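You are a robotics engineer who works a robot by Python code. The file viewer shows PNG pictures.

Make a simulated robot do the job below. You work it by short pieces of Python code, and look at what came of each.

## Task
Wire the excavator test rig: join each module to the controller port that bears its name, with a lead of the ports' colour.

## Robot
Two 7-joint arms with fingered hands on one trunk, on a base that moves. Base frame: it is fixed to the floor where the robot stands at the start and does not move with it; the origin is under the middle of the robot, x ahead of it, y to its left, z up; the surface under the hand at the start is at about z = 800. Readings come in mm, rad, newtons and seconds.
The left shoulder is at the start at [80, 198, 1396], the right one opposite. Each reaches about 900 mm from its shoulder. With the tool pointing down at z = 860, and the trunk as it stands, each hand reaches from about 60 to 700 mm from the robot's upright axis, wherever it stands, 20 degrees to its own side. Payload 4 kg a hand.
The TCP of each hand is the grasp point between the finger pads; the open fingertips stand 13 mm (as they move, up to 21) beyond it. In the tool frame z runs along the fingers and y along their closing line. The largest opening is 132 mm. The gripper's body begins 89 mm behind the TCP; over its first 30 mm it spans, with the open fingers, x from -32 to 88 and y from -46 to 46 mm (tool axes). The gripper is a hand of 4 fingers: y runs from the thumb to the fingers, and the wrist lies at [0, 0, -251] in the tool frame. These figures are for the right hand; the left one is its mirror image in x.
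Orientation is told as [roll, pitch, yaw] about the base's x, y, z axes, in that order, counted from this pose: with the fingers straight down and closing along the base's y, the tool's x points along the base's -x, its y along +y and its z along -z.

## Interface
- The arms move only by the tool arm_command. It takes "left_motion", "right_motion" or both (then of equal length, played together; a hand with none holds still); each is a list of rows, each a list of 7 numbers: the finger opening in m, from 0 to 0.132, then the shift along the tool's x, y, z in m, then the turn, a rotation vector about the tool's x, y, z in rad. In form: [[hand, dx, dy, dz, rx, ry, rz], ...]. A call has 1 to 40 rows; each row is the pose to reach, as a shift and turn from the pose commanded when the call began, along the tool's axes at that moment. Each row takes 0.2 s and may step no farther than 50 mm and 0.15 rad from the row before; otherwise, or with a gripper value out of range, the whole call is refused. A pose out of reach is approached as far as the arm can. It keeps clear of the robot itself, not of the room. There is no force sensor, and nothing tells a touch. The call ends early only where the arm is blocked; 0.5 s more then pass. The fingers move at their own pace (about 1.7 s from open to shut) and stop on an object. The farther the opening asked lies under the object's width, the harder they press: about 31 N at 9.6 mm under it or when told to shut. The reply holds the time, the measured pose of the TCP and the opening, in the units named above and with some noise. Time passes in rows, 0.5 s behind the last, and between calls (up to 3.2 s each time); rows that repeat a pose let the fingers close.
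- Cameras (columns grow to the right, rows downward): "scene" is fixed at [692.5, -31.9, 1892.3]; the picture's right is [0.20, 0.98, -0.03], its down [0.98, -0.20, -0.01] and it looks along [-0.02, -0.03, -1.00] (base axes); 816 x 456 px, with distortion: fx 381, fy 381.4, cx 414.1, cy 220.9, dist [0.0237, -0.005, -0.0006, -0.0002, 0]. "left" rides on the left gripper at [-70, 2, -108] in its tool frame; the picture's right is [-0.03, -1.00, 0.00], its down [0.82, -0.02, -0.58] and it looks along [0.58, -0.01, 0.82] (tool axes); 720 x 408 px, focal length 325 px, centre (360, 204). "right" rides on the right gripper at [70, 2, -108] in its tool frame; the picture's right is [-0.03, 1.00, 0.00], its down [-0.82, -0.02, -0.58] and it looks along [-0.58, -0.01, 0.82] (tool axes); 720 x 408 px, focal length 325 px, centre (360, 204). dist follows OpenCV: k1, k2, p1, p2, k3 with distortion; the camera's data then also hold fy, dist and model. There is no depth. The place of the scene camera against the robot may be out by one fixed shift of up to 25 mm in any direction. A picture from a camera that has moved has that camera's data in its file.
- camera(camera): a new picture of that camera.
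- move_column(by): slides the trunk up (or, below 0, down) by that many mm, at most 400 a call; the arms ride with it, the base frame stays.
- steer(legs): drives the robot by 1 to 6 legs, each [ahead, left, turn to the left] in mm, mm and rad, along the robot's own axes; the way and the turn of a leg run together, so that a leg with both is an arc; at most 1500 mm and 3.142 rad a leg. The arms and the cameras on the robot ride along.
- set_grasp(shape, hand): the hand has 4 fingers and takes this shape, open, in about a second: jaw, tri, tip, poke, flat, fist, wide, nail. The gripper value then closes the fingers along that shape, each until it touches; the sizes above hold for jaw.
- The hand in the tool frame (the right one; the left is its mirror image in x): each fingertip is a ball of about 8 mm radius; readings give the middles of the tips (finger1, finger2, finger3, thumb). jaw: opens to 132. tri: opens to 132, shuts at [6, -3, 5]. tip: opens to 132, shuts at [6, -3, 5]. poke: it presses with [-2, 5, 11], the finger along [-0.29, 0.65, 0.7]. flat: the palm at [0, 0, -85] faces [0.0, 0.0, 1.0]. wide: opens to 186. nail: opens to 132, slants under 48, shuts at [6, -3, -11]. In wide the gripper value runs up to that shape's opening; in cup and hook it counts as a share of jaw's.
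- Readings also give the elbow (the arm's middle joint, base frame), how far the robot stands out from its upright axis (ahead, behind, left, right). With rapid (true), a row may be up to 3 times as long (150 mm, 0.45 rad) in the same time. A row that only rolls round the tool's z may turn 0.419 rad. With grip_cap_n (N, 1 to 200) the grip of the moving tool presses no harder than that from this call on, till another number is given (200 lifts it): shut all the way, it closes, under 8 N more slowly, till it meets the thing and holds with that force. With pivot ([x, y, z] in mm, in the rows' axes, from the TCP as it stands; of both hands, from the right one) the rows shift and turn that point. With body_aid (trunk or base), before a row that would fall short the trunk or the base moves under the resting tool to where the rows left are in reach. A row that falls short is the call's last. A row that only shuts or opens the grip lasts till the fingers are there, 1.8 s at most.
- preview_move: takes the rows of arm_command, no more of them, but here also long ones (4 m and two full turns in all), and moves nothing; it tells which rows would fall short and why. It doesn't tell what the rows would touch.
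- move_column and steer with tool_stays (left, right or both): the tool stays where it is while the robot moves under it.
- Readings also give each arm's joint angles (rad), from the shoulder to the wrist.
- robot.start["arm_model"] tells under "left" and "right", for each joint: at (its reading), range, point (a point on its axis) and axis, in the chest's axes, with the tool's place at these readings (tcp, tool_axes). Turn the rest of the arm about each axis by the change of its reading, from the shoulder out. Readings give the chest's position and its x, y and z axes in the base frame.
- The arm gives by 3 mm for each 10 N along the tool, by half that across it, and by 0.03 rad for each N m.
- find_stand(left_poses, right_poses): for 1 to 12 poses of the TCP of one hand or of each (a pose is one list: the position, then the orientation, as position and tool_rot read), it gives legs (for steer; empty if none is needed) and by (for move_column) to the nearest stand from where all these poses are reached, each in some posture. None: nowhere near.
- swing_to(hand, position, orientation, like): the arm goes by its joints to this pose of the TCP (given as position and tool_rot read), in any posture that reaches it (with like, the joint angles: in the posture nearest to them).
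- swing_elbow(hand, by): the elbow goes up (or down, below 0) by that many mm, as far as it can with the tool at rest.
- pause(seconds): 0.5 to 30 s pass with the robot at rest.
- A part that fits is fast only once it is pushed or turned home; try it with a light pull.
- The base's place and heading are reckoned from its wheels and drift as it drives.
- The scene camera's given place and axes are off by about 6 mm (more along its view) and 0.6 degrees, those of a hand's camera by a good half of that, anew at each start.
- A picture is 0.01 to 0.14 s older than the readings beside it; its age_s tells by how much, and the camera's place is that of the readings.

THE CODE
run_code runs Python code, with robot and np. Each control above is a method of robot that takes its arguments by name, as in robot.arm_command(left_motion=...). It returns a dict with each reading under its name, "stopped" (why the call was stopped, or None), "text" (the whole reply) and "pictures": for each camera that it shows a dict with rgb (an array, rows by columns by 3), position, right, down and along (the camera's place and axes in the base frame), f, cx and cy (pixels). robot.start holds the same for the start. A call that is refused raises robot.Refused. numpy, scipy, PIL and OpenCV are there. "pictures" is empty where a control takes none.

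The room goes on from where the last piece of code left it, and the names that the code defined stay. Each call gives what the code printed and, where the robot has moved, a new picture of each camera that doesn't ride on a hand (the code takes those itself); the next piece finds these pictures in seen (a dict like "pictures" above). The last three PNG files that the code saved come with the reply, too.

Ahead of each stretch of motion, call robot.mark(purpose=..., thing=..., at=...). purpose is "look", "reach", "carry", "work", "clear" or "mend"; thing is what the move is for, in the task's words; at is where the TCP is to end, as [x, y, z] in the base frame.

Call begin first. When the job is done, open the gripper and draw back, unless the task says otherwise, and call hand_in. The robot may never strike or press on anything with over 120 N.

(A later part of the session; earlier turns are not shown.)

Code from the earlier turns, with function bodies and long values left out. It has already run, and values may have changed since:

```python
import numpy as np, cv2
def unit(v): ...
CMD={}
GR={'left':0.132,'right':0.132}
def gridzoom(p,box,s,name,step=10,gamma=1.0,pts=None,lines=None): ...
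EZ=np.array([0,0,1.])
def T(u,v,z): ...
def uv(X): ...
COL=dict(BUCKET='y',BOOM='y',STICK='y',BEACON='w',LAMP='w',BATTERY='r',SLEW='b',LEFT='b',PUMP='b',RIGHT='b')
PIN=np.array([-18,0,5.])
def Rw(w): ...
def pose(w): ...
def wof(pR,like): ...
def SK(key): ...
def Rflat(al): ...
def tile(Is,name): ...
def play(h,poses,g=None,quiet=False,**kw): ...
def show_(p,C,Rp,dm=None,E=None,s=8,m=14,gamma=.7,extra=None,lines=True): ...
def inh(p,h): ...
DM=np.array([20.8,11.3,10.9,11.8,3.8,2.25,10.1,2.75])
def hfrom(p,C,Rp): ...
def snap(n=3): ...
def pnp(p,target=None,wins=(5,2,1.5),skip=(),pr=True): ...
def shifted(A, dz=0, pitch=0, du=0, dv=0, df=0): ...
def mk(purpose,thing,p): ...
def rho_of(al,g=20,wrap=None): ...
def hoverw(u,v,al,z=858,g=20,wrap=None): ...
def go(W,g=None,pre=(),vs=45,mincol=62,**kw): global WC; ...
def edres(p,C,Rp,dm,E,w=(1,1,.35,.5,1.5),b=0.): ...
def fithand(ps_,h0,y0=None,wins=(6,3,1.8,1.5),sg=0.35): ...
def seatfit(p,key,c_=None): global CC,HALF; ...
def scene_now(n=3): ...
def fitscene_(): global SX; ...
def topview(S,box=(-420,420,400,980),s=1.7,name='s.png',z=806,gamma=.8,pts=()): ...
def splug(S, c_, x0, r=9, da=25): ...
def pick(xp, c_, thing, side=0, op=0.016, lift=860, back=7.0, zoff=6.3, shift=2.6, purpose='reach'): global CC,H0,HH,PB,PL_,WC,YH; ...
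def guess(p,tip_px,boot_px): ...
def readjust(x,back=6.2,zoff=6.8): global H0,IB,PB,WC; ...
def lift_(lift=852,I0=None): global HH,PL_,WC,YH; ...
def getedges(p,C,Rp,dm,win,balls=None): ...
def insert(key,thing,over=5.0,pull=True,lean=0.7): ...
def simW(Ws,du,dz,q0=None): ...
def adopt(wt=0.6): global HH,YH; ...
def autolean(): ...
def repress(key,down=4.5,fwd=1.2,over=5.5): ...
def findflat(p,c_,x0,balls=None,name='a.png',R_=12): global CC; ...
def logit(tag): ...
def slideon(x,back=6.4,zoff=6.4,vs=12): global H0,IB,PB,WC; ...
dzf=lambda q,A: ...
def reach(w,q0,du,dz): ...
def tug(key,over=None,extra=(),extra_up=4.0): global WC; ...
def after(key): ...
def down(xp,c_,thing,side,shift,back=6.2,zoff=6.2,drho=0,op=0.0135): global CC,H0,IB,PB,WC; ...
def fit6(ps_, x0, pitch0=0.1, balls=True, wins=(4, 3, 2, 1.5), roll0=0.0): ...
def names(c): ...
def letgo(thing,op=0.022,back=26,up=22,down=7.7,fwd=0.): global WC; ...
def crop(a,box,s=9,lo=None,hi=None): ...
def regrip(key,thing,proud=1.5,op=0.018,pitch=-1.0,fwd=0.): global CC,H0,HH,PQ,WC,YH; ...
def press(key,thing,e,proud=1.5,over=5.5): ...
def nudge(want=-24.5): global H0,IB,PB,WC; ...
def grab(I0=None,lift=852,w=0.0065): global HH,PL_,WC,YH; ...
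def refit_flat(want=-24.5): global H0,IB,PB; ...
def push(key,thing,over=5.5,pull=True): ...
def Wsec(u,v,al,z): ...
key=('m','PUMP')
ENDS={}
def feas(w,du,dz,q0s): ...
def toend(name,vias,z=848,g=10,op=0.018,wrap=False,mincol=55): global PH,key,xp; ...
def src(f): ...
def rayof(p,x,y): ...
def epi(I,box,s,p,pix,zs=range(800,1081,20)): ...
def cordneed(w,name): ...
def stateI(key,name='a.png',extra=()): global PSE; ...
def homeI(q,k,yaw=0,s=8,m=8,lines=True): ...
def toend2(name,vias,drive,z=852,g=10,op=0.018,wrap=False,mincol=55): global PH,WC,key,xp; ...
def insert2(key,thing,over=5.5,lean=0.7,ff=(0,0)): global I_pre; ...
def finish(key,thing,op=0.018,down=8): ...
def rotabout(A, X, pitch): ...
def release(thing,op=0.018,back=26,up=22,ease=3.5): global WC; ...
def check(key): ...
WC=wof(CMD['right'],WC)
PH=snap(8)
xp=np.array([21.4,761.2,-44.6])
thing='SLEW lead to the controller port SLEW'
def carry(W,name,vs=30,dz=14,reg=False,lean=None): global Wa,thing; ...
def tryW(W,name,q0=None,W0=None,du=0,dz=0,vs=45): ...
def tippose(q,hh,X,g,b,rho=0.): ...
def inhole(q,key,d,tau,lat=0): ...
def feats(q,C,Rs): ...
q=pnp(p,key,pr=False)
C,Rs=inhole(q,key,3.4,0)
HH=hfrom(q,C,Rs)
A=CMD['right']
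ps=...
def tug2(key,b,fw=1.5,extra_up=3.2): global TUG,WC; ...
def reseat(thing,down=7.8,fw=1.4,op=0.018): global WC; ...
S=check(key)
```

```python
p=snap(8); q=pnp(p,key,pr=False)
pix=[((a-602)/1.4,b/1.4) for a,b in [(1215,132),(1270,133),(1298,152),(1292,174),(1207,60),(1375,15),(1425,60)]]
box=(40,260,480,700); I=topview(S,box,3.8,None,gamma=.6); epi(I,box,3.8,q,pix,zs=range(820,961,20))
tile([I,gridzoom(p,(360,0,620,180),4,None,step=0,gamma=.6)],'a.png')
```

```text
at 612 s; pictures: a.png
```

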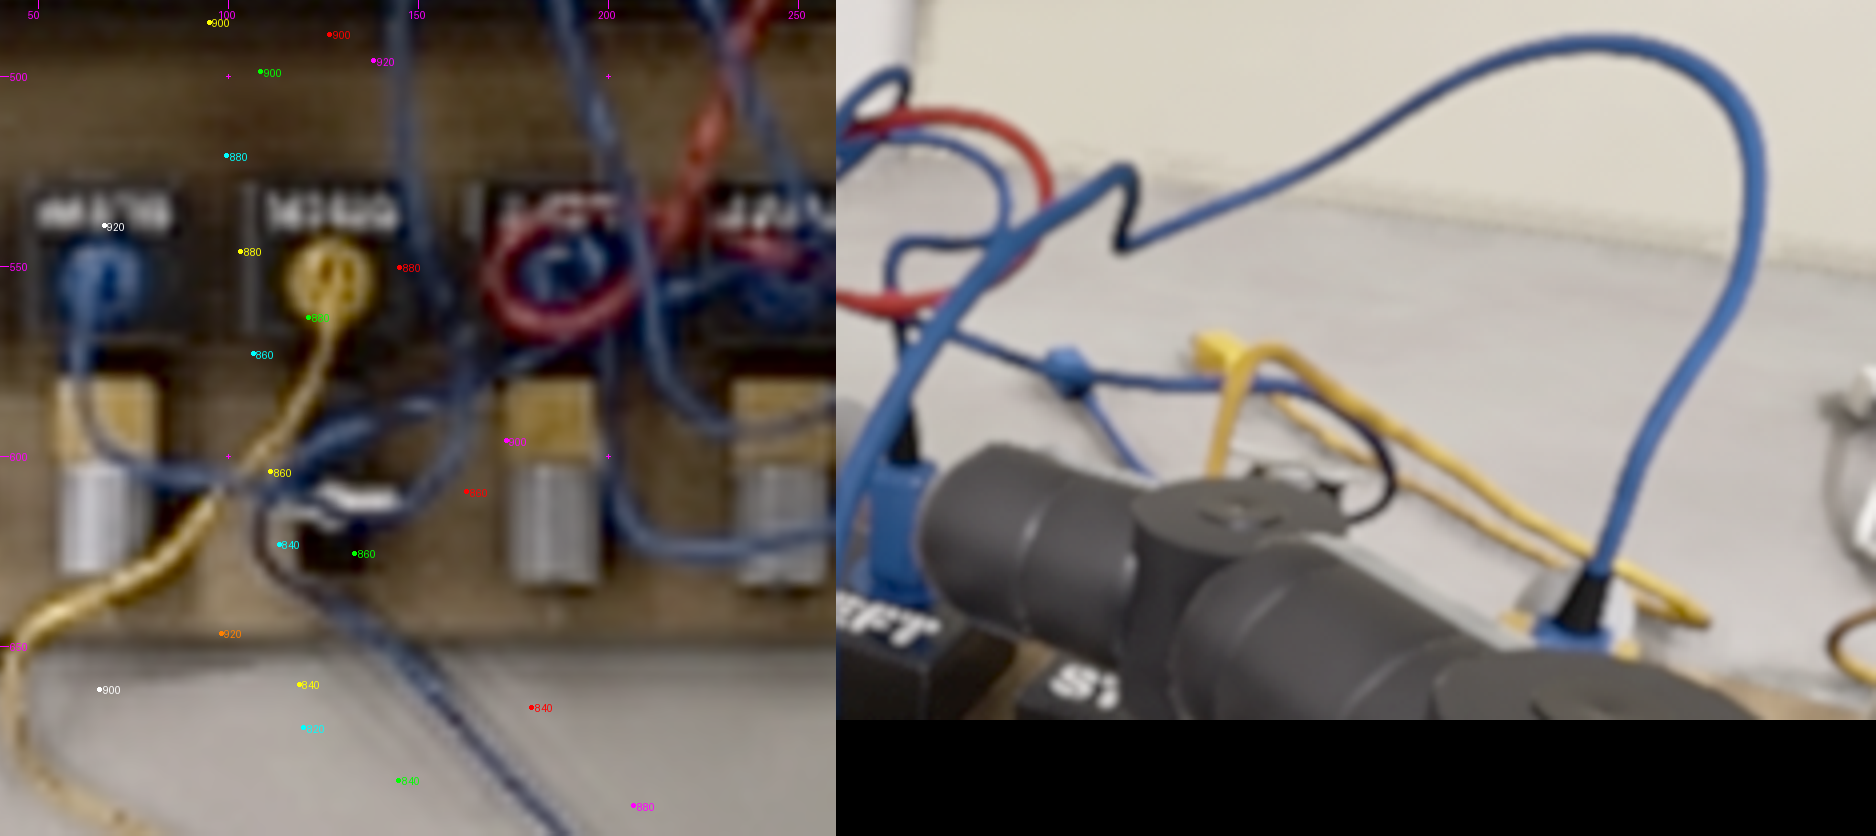

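```python
ENDS['PUMP']=splug(S,COL['PUMP'],np.array([230,746,40.]),8,15); print(ENDS['PUMP'])
toend('PUMP',[[130,438,935,24,84,0],[150,495,998,14,74,.1],[190,605,998,8,48,.4],[220,700,925,10,18,.78]],z=850)
print(xp); gridzoom(PH,(0,0,720,408),1.8,'a.png',step=0,gamma=.75)
```

```text
[229.  747.   42.5]
t 617.5 pinch [223.7 741.8 847. ] err [-0.6  0.  -3.1] [-0.006 -0.003 -0.001] q [0.789, 0.757, 0.068, 1.138, 2.112, 2.564, 0.574] zc 1232.0 p1 [ 17.1   5.3 -16.5   4.6] p2 [ 16.7 -17.3]
plug [230.6 745.7  41.9] edges [104, 30, 25, 7, 6] res 0.30 OK
[230.619 745.668  41.851]
at 617 s; pictures: scene, a.png
```

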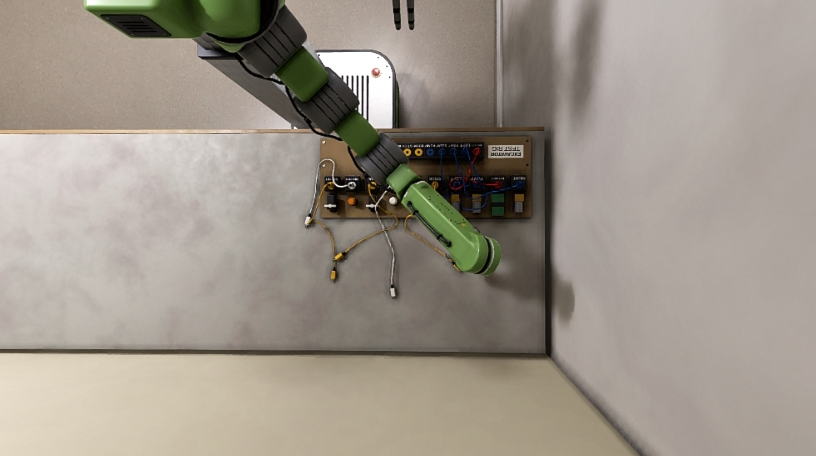

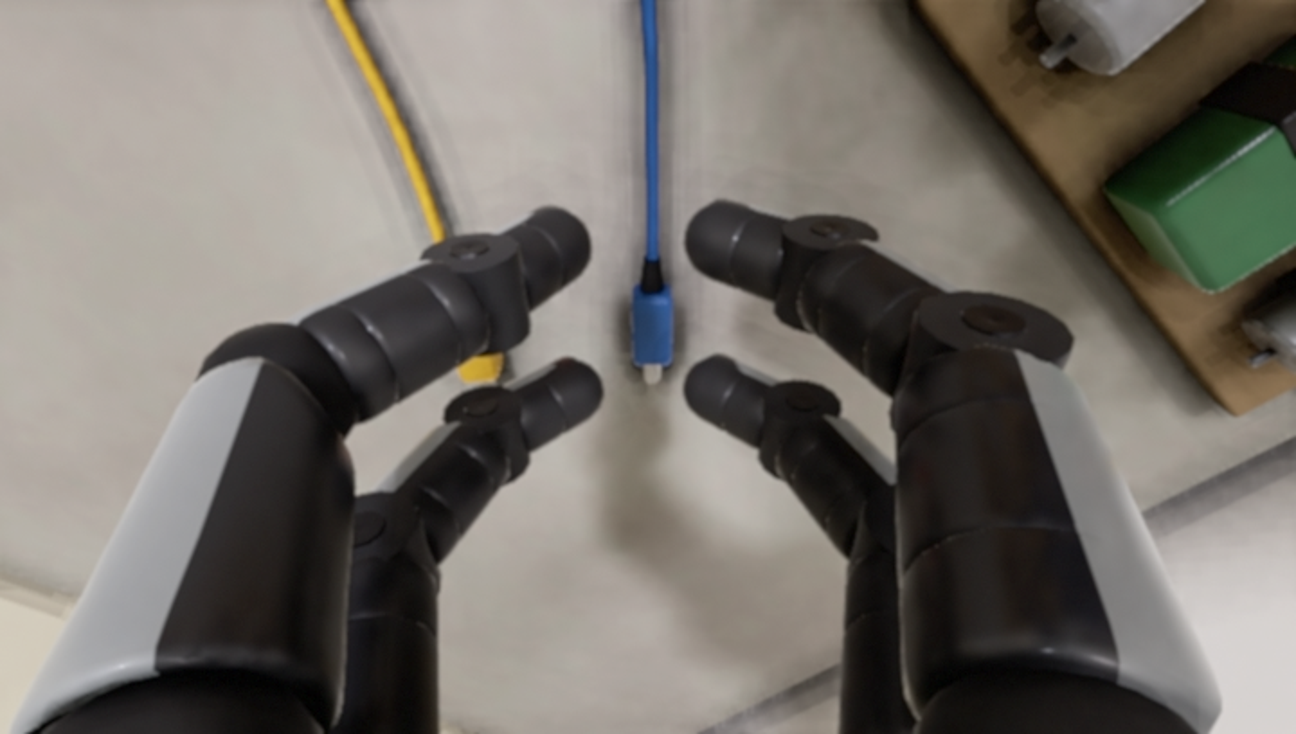

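```python
pick(xp,COL['PUMP'],'free end of the PUMP lead',side=0,back=5.4,zoff=7.0,lift=850); print(GR)
```

```text
t 619.2 pinch [224.5 743.  809.8] err [-2.5  1.4  1.8] [ 0.    -0.001  0.002] q [0.785, 0.775, -0.017, 1.1, 2.264, 2.354, 0.747] zc 1231.3 p1 [ 15.    4.7 -13.4   4.9] p2 [ 15.1 -15.1]
on table [229.4 747.4  41.2] H0 [-24.    0.8   7.7] 0.6 zfit 8.4
t 621.0 pinch [225.6 742.4 850.8] err [-1.4  0.7  0.8] [-0.     0.001  0.002] q [0.784, 0.766, 0.07, 1.122, 2.112, 2.559, 0.597] zc 1231.4 p1 [ 12.1   4.3 -11.1   4. ] p2 [ 6.1 -6.5]
in hand [-0.96 -0.71 -0.6 ] [-0.4  1.5 -0.6] [61, 31, 24, 12, 6]
{'left': 0.132, 'right': 0.002}
at 621 s; pictures: scene, a.png
```

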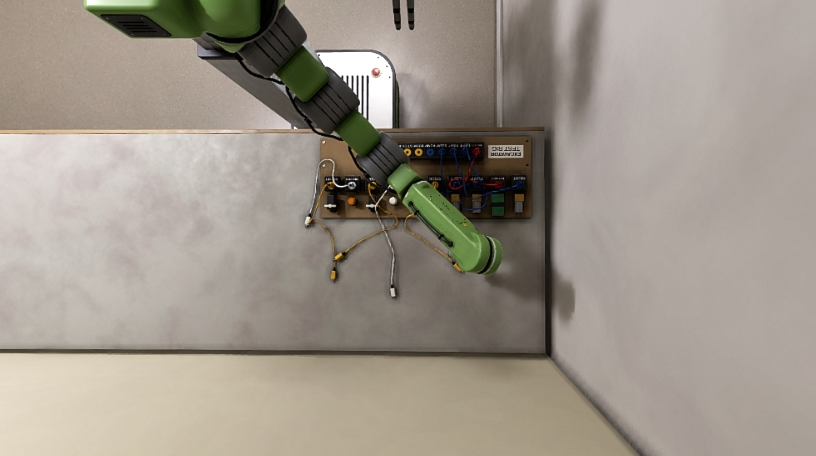

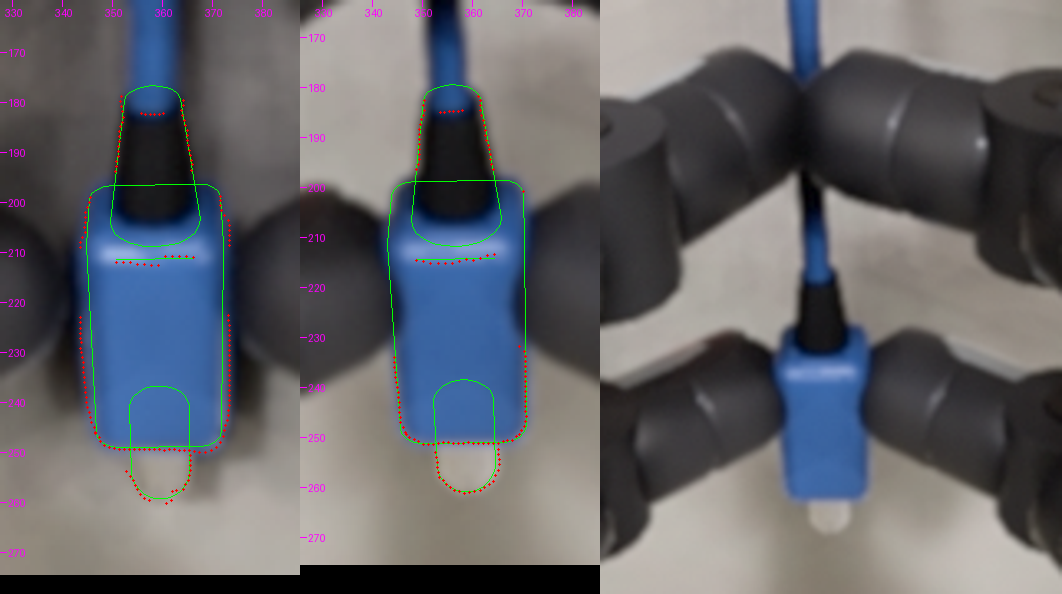

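```python
thing='PUMP lead to the controller port PUMP'; mk('carry',thing,SK(key)+EZ*30)
go([[212,735,925,12,15,-146],[212,745,1025,16,46,-140]],0.002,vs=26,mincol=55,grip_cap_n=12)
S=scene_now(6); I1=topview(S,(0,400,440,840),2.2,None,gamma=.7); p=snap(3)
tile([I1,gridzoom(p,(0,0,720,408),1.25,None,step=0,gamma=.75)],'a.png')
```

```text
t 623.1 pinch [ 209.5  744.3 1022.4] err [-2.5 -0.6 -2.6] [ 0.     0.    -0.004] q [0.609, 0.339, 0.353, 1.812, 1.847, 2.253, 0.454] zc 1232.6 p1 [14.5  6.  -7.6  2.7] p2 [ 4.  -4.2]
at 625 s; pictures: scene, a.png
```

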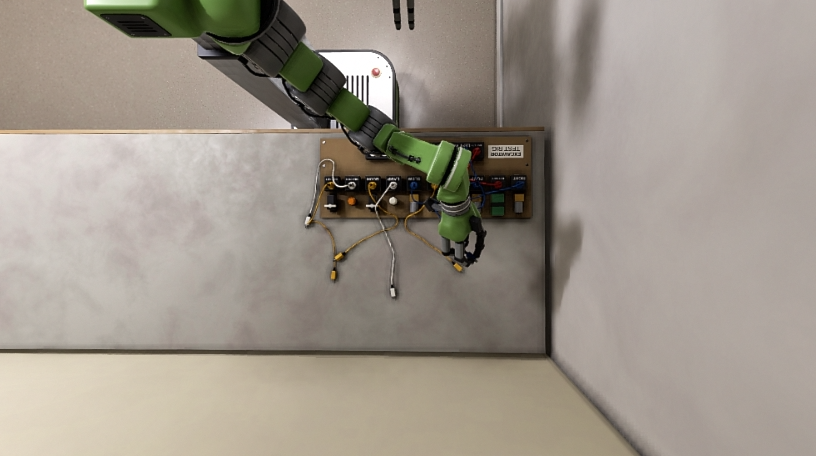

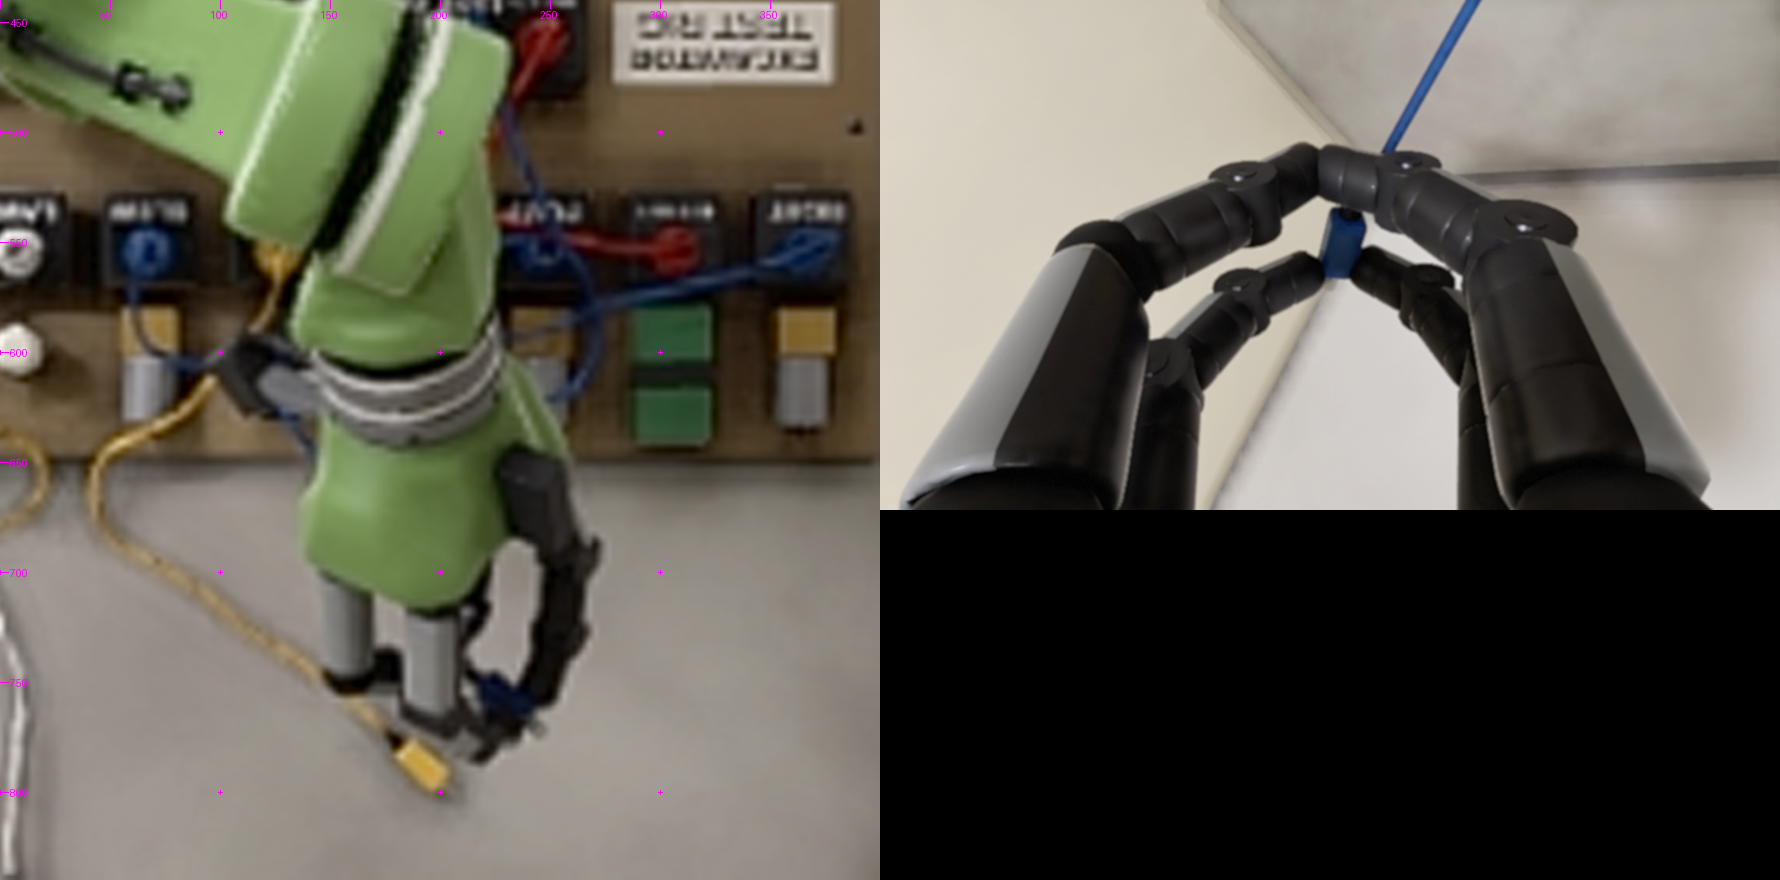

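```python
mk('mend',thing,T(205,725,870))
go([[196,728,985,16,40,-141],[190,715,925,13,20,-146],[205,725,872,10,4,-148]],0.002,vs=22,mincol=55,grip_cap_n=12)
S=scene_now(6); I1=topview(S,(0,400,440,840),2.2,None,gamma=.7); p=snap(5)
tile([I1,gridzoom(p,(0,0,720,408),1.25,None,step=0,gamma=.75)],'a.png')
```

```text
t 627.4 pinch [204.4 724.8 871.3] err [-0.5 -0.2 -0.6] [0.002 0.002 0.007] q [0.768, 0.569, 0.264, 1.267, 1.861, 2.793, 0.386] zc 1232.6 p1 [14.5  6.  -8.5  3.9] p2 [ 3.  -5.5]
at 628 s; pictures: scene, a.png
```

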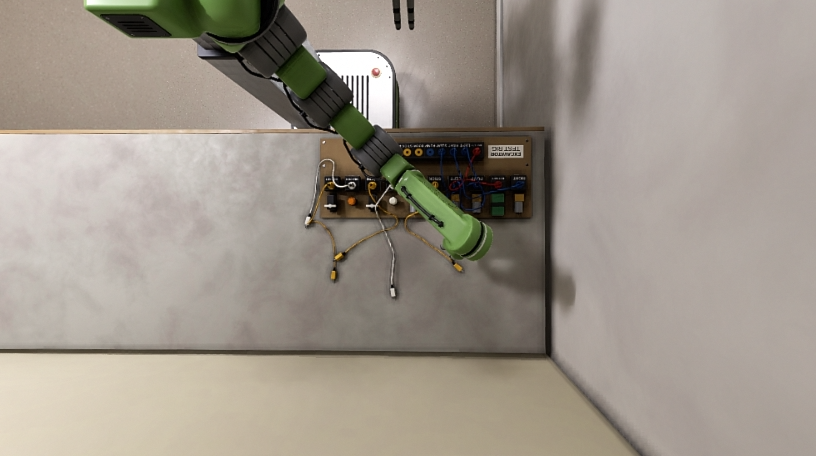

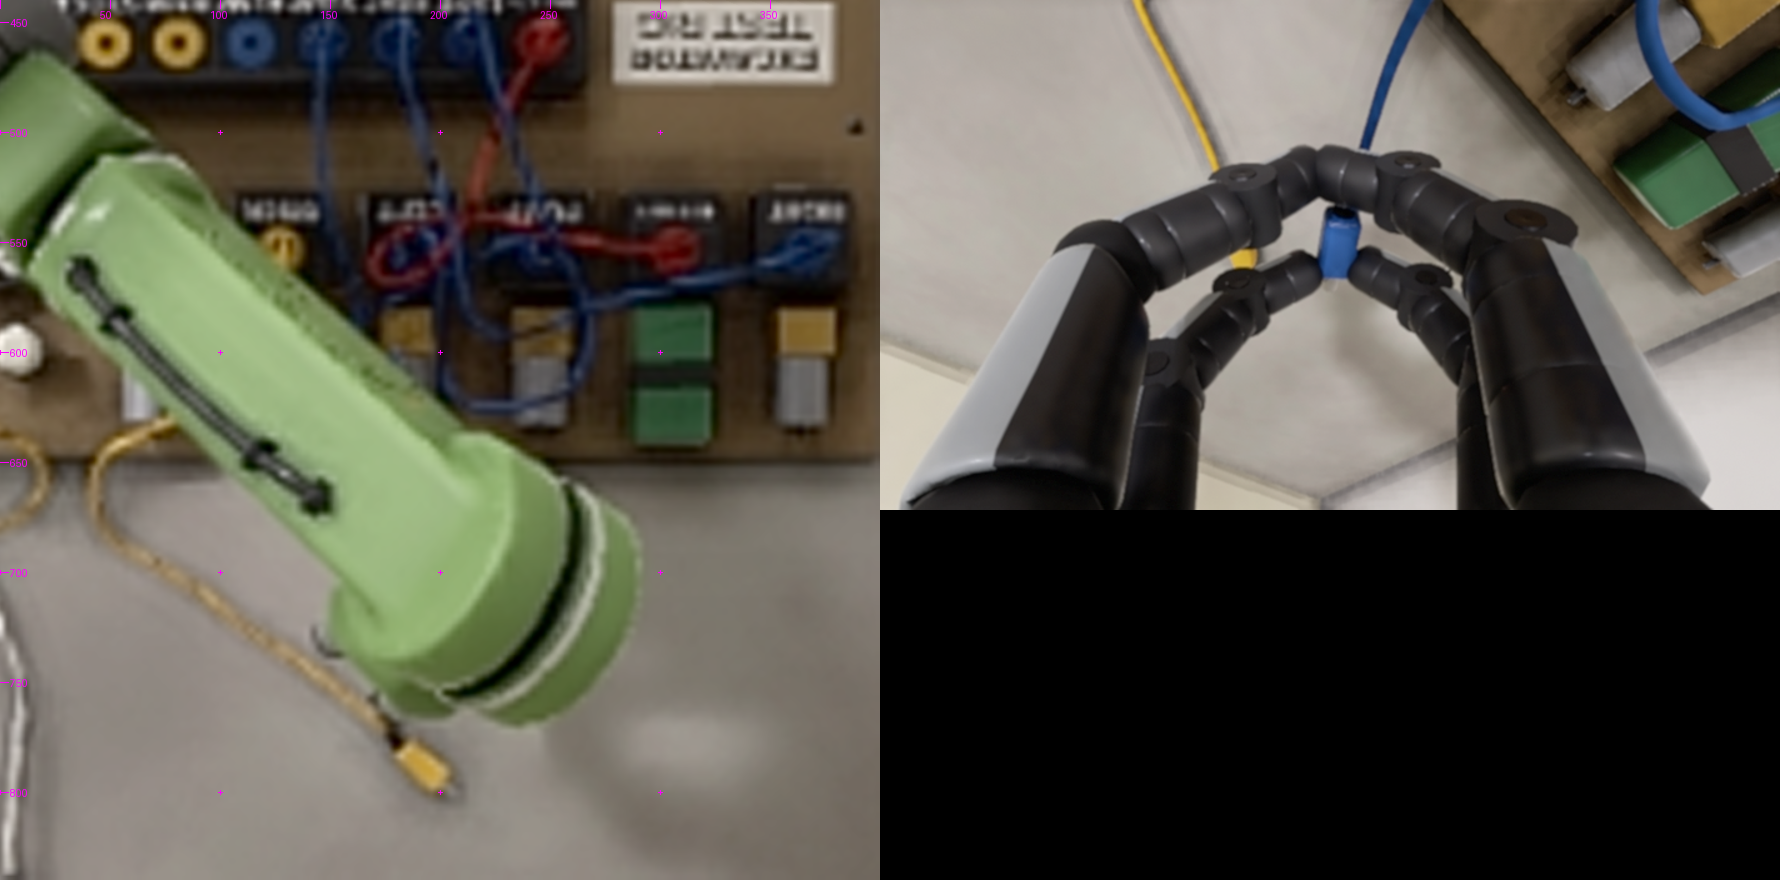

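```python
go([[210,729,835,10,0,-148],[212,731,808.5,10,0,-148]],0.002,vs=20,mincol=55,grip_cap_n=12)
play('right',[CMD['right']],0.018,grip_cap_n=200)
p=snap(5); pT,RT=p['tool']; g=uv(pT+RT@np.array([-10,3,7.7])); xp=findflat(p,COL['PUMP'],np.array([g[0],g[1],35]),R_=8); print(xp,g)
CC=COL['PUMP']; y,(C,Rp),E=fit6([p],xp,pitch0=0.02); print(y.round(2),np.degrees(y[3:5]),RT.T@(C-pT))
tile([show_(p,C,Rp,None,E[0],s=6,m=14),gridzoom(p,(150,0,600,300),2.4,None,step=0,gamma=.7)],'a.png')
```

```text
t 628.9 pinch [210.6 733.  809.6] err [-1.2  1.9  1.1] [0.003 0.    0.007] q [0.789, 0.695, 0.023, 1.192, 2.189, 2.456, 0.67] zc 1232.7 p1 [14.5  6.  -9.3  3.7] p2 [ 3.  -5.5]
t 630.0 pinch [211.9 733.1 809.1] err [-0.   2.   0.6] [0.004 0.    0.007] q [0.789, 0.696, 0.021, 1.189, 2.19, 2.45, 0.672] zc 1232.7 p1 [ 18.6   5.5 -16.7   5.2] p2 [ 18.  -17.6]
plug [212.4 719.4   6.8] edges [131, 12, 19, 1, 0] res 1.58 POOR
[212.41  719.449   6.798] [208.804 725.132 806.388]
[210.42 717.45   3.19  -0.14  -0.08   2.69   0.65] [-7.8   -4.342] [-5.333  9.291  3.274]
at 630 s; pictures: scene, a.png
```

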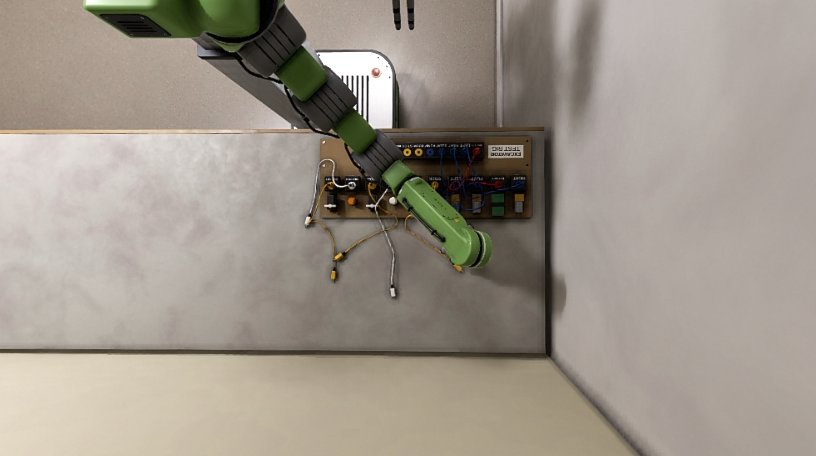

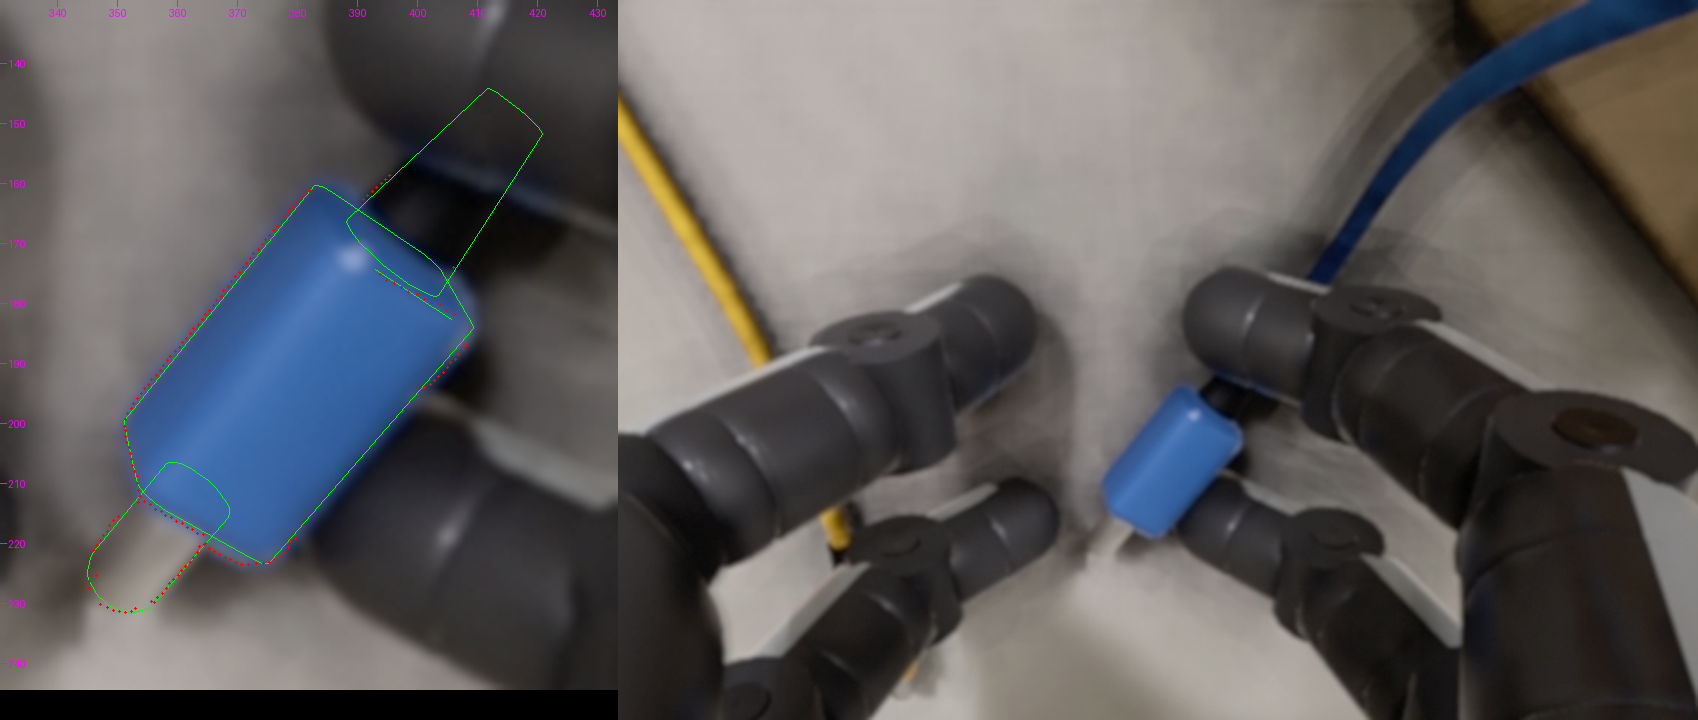

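```python
Wh=hoverw(210,718,8,z=845,g=10); W1=WC.copy(); W1[2]=824; print(Wh)
mk('mend','free end of the PUMP lead',pose(Wh)[0]); go([W1,Wh],0.018,vs=22,mincol=55)
PH=snap(5); xp=findflat(PH,COL['PUMP'],np.array([210,718,8.]),R_=10); print(xp)
y,(C,Rp),E=fit6([PH],xp,pitch0=0.02); print(y.round(2),np.degrees(y[3:5]))
tile([show_(PH,C,Rp,None,E[0],s=6,m=14),gridzoom(PH,(0,0,720,408),1.8,None,step=0,gamma=.7)],'a.png')
```

```text
[ 209.026  711.068  845.      10.       0.    -182.   ]
t 631.8 pinch [206.7 711.7 844.3] err [-2.3  0.6 -0.8] [ 0.005 -0.003 -0.   ] q [0.747, 0.646, 0.098, 1.288, 1.939, 2.756, 1.052] zc 1232.2 p1 [ 17.1   4.5 -17.5   5.4] p2 [ 16.7 -17.6]
plug [206.5 708.   32.3] edges [11, 21, 3, 7, 2] res 0.31 POOR
[206.511 708.041  32.271]
[207.58 709.67  37.1   -0.5   -0.23   0.51  -0.08] [-28.466 -12.976]
at 632 s; pictures: scene, a.png
```

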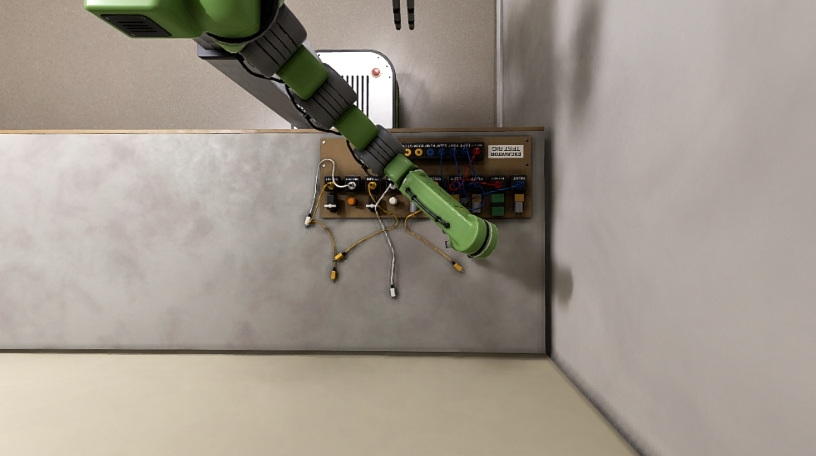

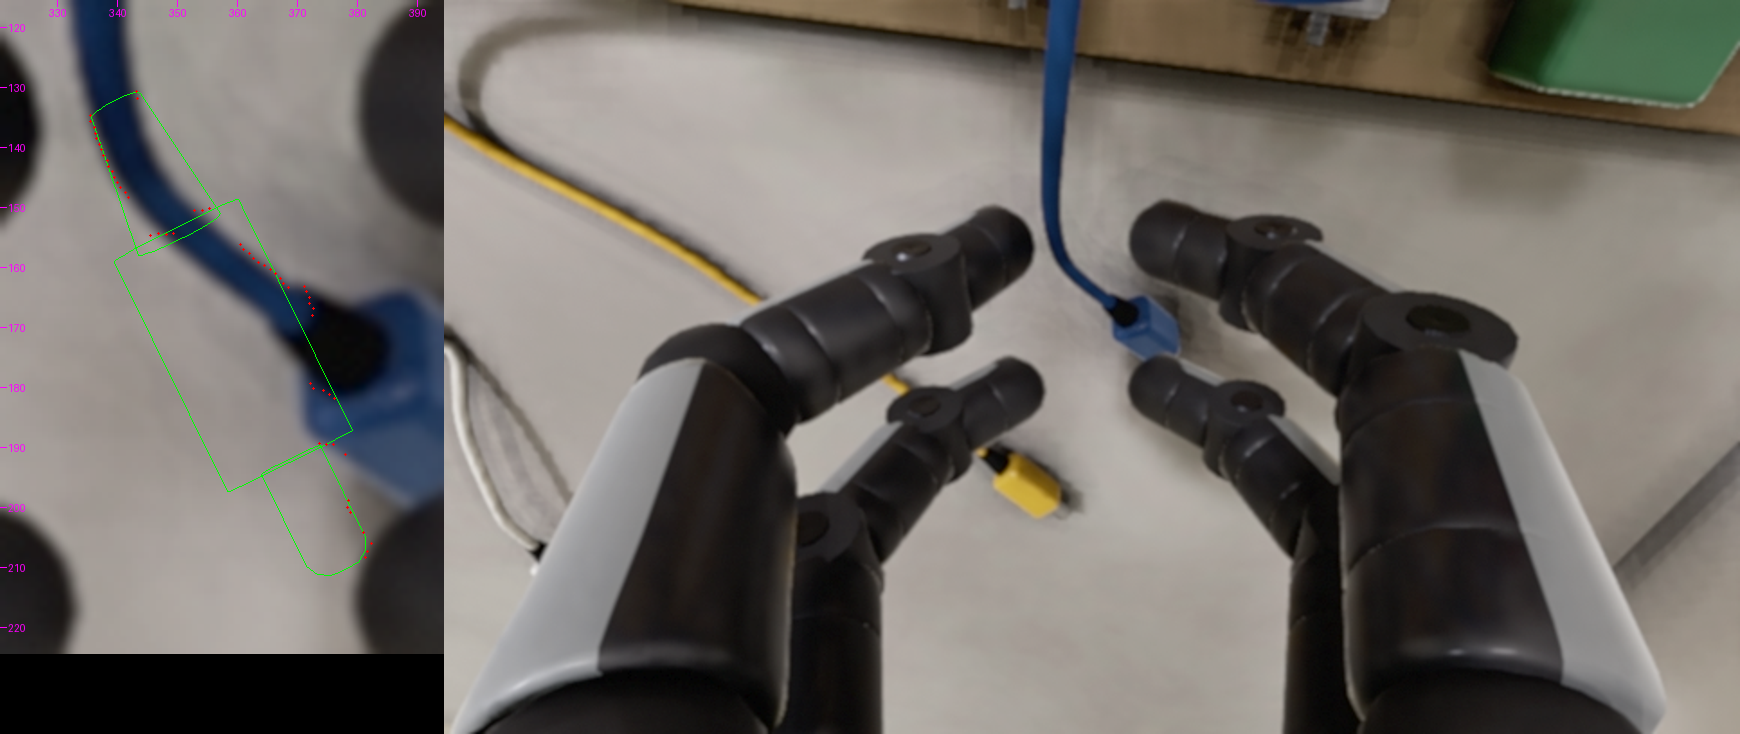

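```python
PH=snap(8); o,d=rayof(PH,389,184); X=o+d*(812-o[2])/d[2]; x0=uv(X); print(x0); best=[]
for al in (25,40):
    for pit in (.3,.55):
        for r0 in (-.5,0,.5):
            try:
                y,(C,Rp),E=fit6([PH],np.array([x0[0],x0[1],al]),pitch0=pit,roll0=r0,wins=(6,4,3,2,1.5)); E=E[0]; res=edres(PH,C,Rp,DM,E,w=(1,1,.5,.7,1),b=y[6]); best.append((np.abs(res).mean()-len(E[0])*.004,y,C,Rp,E))
            except Exception as ex: pass
best.sort(key=lambda t:t[0])
for b_ in best[:5]: print(round(b_[0],2),b_[1][:3].round(1),np.degrees(b_[1][3:5]).round(1),b_[1][5:].round(1),uv(b_[2]).round(1),len(b_[4][0]))
S=scene_now(6)
tile([show_(PH,b_[2],b_[3],None,b_[4],s=7,m=12) for b_ in best[:2]]+[topview(S,(80,320,480,760),2.6,None,gamma=.6)],'a.png')
```

```text
[223.079 714.028 812.   ]
0.09 [223.1 712.5  41.7] [34.6 14.7] [0.5 0.4] [223.1 712.5 812.6] 61
0.09 [223.1 712.5  41.7] [34.6 14.5] [0.5 0.4] [223.1 712.5 812.6] 61
0.09 [223.1 712.4  42. ] [ 34.7 -75.1] [0.4 0.4] [223.1 712.4 812.6] 61
0.09 [223.1 712.5  41.8] [34.5 14.5] [0.5 0.4] [223.1 712.5 812.6] 61
0.09 [223.1 712.5  41.7] [34.6 14.4] [0.5 0.4] [223.1 712.5 812.6] 61
at 632 s; pictures: a.png
```

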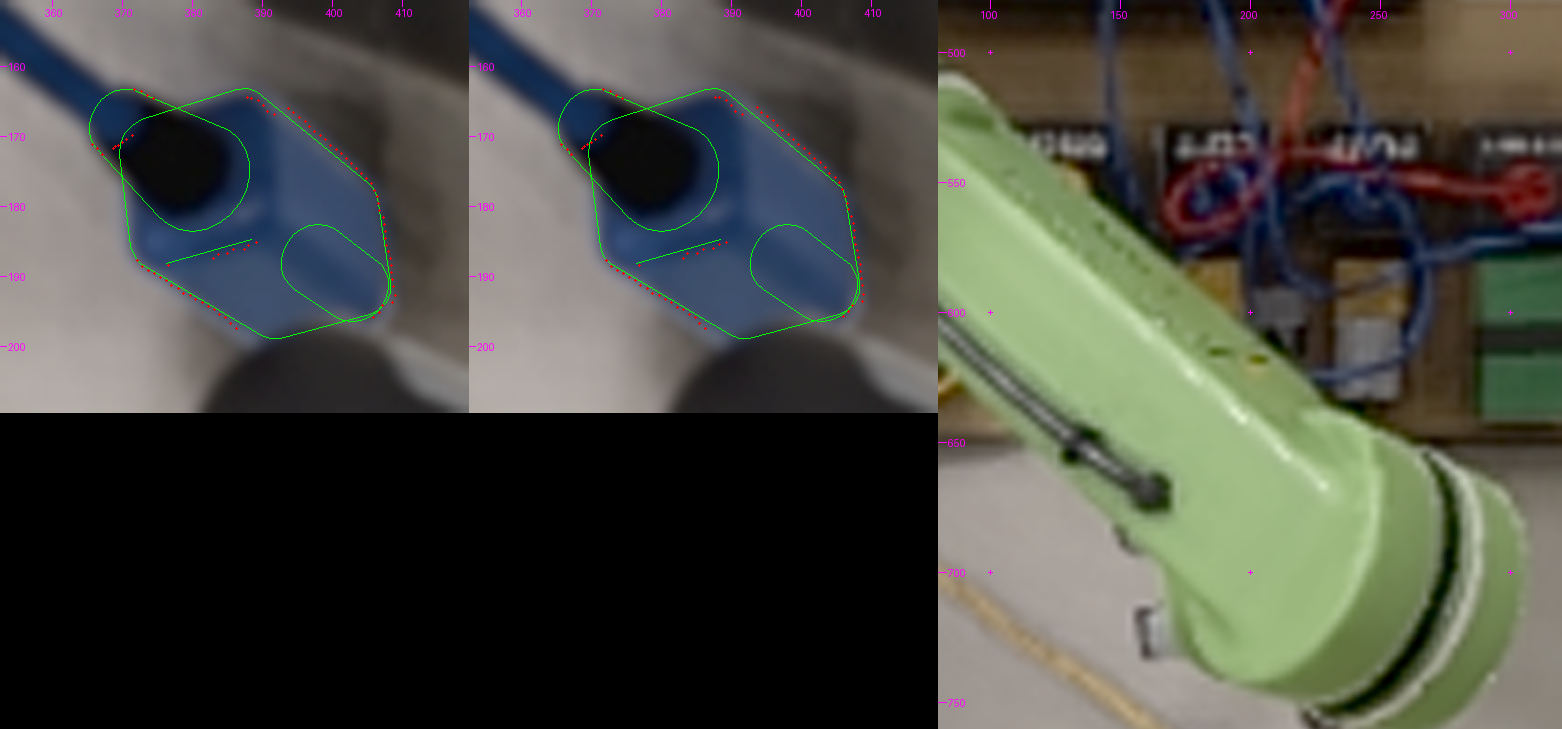

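```python
_,y,C,Rp,E=best[0]; o=np.array(PH['position']); C2=C+(o-C)*(814.05-C[2])/(o[2]-C[2]); a=Rp[:,0]; n=unit(EZ-a*(a@EZ)); Pn=C2-5.4*a+2.7*n; print(uv(C2),uv(Pn))
pT,RT=PH['tool']; off=(PH['cmd'][0]-pT); print('off',uv(off))
al=38.; W3=np.r_[uv(Pn+off*.6),10,0,rho_of(al,10,False)]; W2=W3.copy(); W2[2]=838; print(W3)
mk('reach','free end of the PUMP lead',pose(W3)[0]); go([W2,W3],0.018,vs=16,mincol=55)
PB=snap(6); pT,RT=PB['tool']; best=[]
for pit in (.2,.4,.6):
    for r0 in (-.3,0,.3):
        try:
            y,(C,Rp),E=fit6([PB],np.array([*uv(C2)[:2],41]),pitch0=pit,roll0=r0,wins=(7,5,3,2,1.5)); E=E[0]; res=edres(PB,C,Rp,DM,E,w=(1,1,.5,.7,1),b=y[6]); best.append((np.abs(res).mean()-len(E[0])*.004,y,C,Rp,E))
        except Exception as ex: pass
best.sort(key=lambda t:t[0])
for b_ in best[:3]: print(round(b_[0],2),b_[1][:3].round(1),np.degrees(b_[1][3:5]).round(1),b_[1][5:].round(1),uv(b_[2]).round(1),'pinch in plug',(b_[3].T@(pT+RT@PIN-b_[2])).round(1))
b_=best[0]; tile([show_(PB,b_[2],b_[3],None,b_[4],s=7,m=14),gridzoom(PB,(150,0,600,300),2.4,None,step=0,gamma=.7)],'a.png')
```

```text
[222.83  711.609 814.05 ] [220.89  709.434 819.338]
off [ 2.258 -0.591  0.8  ]
[ 222.245  709.079  819.818   10.       0.    -152.   ]
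t 633.5 pinch [220.2 710.3 819.3] err [-2.   1.2 -0.5] [0.008 0.001 0.   ] q [0.742, 0.651, 0.073, 1.23, 2.11, 2.552, 0.705] zc 1232.2 p1 [ 17.1   4.5 -17.5   5.4] p2 [ 16.7 -17.6]
0.09 [222.7 713.9  41.7] [32.8 15.6] [0.  1.1] [222.7 713.9 812. ] pinch in plug [-7.6  1.5  3.5]
0.09 [222.8 714.   41.5] [32.9 14.6] [-0.2  1.3] [222.8 714.  811.7] pinch in plug [-7.9  1.5  3.7]
0.15 [222.2 713.4  43.6] [ 28.6 -72.3] [-0.1  1.2] [222.2 713.4 811.7] pinch in plug [-6.8 -4.5  2.1]
at 633 s; pictures: scene, a.png
```

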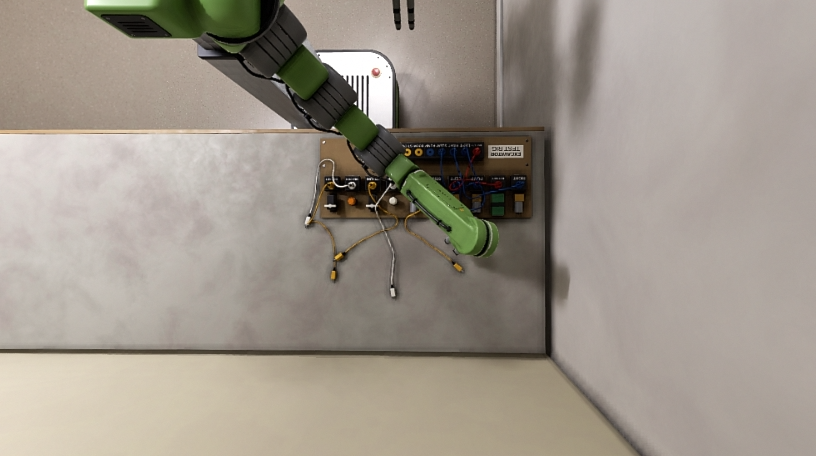

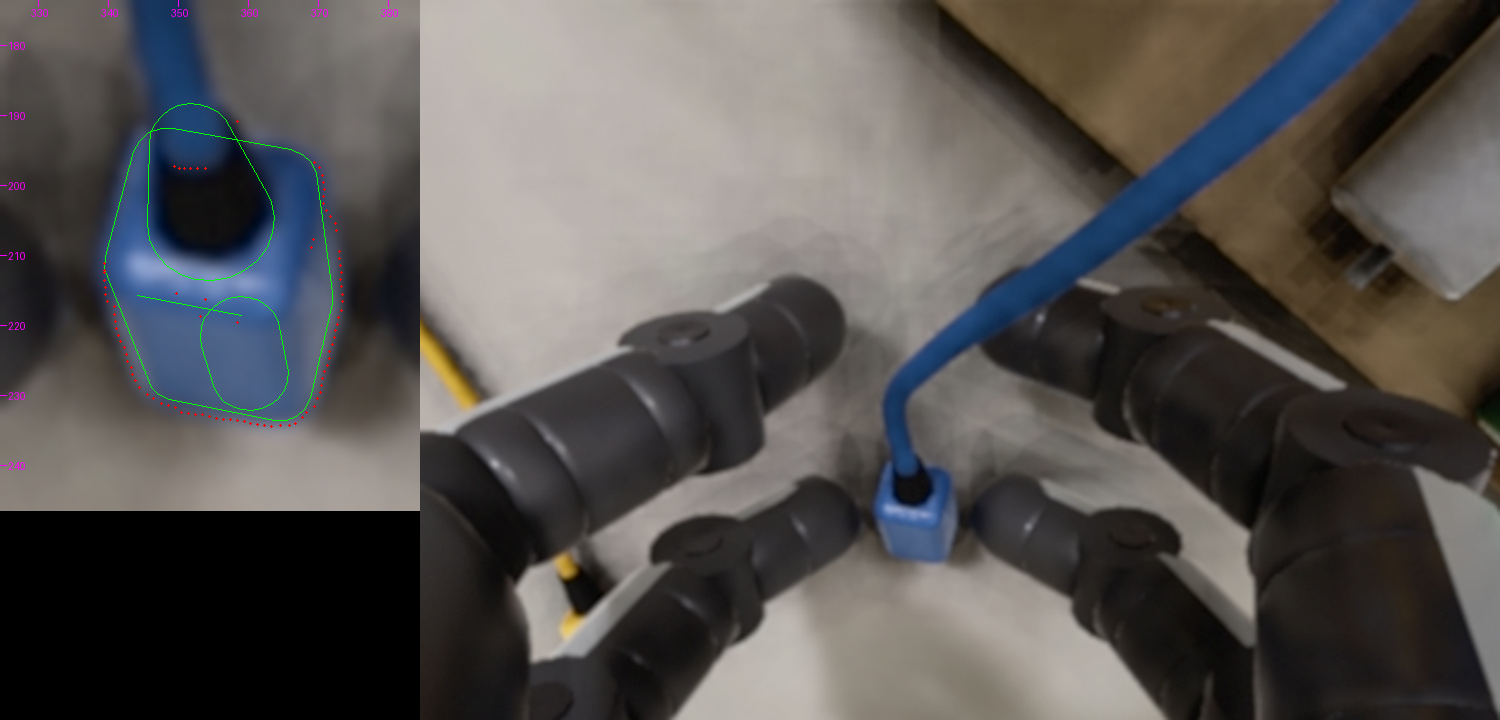

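```python
A=CMD['right']; play('right',[A,A],0.0065,grip_cap_n=12,quiet=True)
a=uv(Rflat(38)[:,0]); W4=WC.copy(); W4[:2]+=a[:2]*5; W4[2]=814; W5=WC.copy(); W5[:2]+=a[:2]*9; W5[2]=810; W6=W5.copy(); W6[:2]+=a[:2]*1; W6[2]=808
play('right',[A,pose(W4),pose(W5),pose(W6)],[0.002]*4,grip_cap_n=12); WC=W6
PB=snap(6); pT,RT=PB['tool']; H0=np.array([-23.7,0,7.7,0,0,0]); outs=[]
for p0 in (0,.15):
    y,hh,E=fithand([PB],H0,np.array([0,0,0,0,p0,0.]),wins=(6,4,2.5,1.5)); print(y[:3].round(2),np.degrees(y[3:]).round(1),[len(e) for e in E]); outs.append(show_(PB,*inh(PB,hh),None,E,s=6,m=12))
tile(outs+[gridzoom(PB,(150,0,600,300),2.2,None,step=0,gamma=.7)],'a.png')
```

```text
t 640.9 pinch [227.  718.4 808.8] err [-1.4  1.3  0.7] [ 0.007 -0.006  0.002] q [0.747, 0.695, 0.024, 1.183, 2.196, 2.44, 0.791] zc 1232.0 p1 [ 9.9  4.4 -9.   4.1] p2 [ 5.1 -7.5]
[-0.12 -0.63 -0.01] [ 0.1  6.5 -1.3] [44, 10, 15, 7, 0]
[-0.69 -0.58 -0.48] [ 0.1 10.9 -1. ] [43, 7, 9, 12, 0]
at 642 s; pictures: scene, a.png
```

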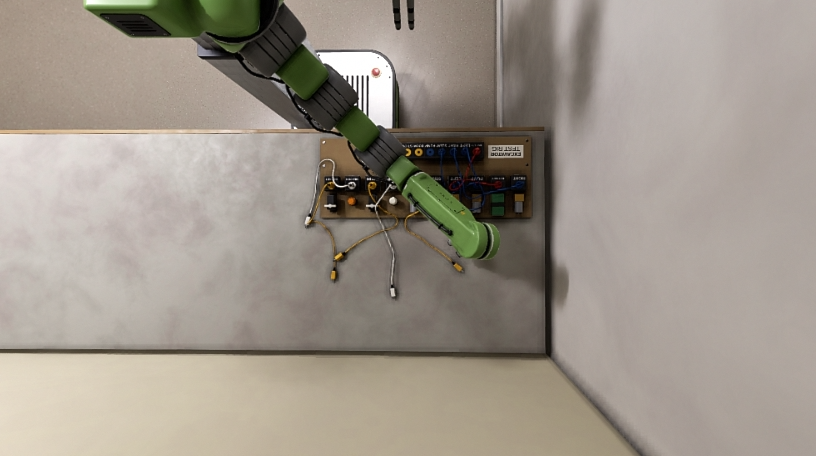

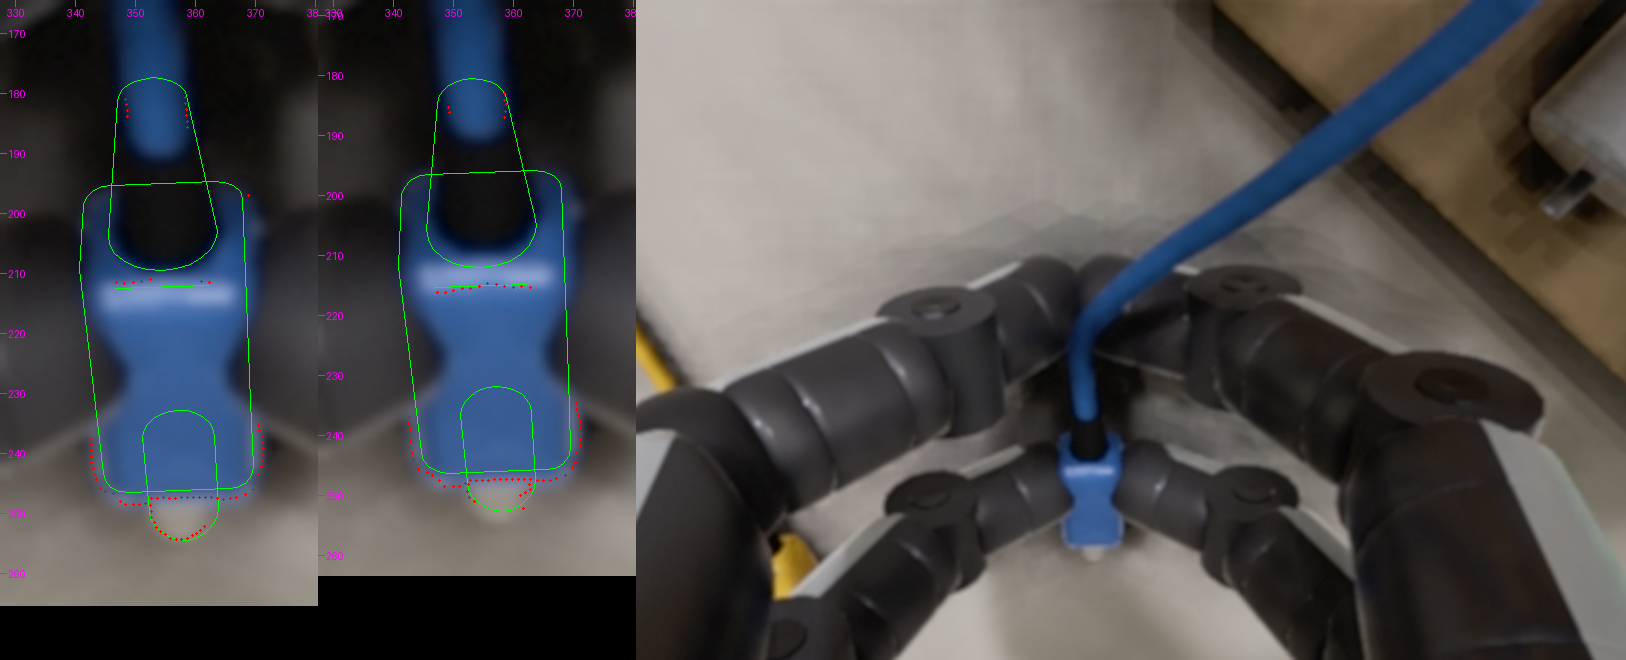

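```python
H0=np.array([-22.9,-0.5,6.4,0,0,0]); mk('carry',thing,SK(key)+EZ*30)
go([[230,716,850,10,3,-152],[242,706,905,10,20,-146],[256,690,950,8,38,-138]],0.002,vs=24,mincol=55,grip_cap_n=12)
S=scene_now(6); I1=topview(S,(0,400,440,840),2.2,None,gamma=.7); p=snap(6)
y,hh,E=fithand([p],H0,np.array([0,0,0,0,.14,0.]),wins=(5,3,2,1.5)); print(y[:3].round(2),np.degrees(y[3:]).round(1),[len(e) for e in E])
tile([I1,show_(p,*inh(p,hh),None,E,s=6,m=12),gridzoom(p,(200,0,620,300),1.5,None,step=0,gamma=.75)],'a.png')
```

```text
t 643.7 pinch [255.2 690.2 949.8] err [-0.9  0.2 -0.2] [ 0.005 -0.002 -0.002] q [0.442, 0.391, 0.271, 1.639, 1.707, 2.339, 0.672] zc 1232.3 p1 [ 9.9  4.4 -9.   4.1] p2 [ 4.2 -5.9]
[-0.44  0.3  -0.31] [ 0.  21.4 -0. ] [35, 12, 4, 11, 6]
at 646 s; pictures: scene, a.png
```

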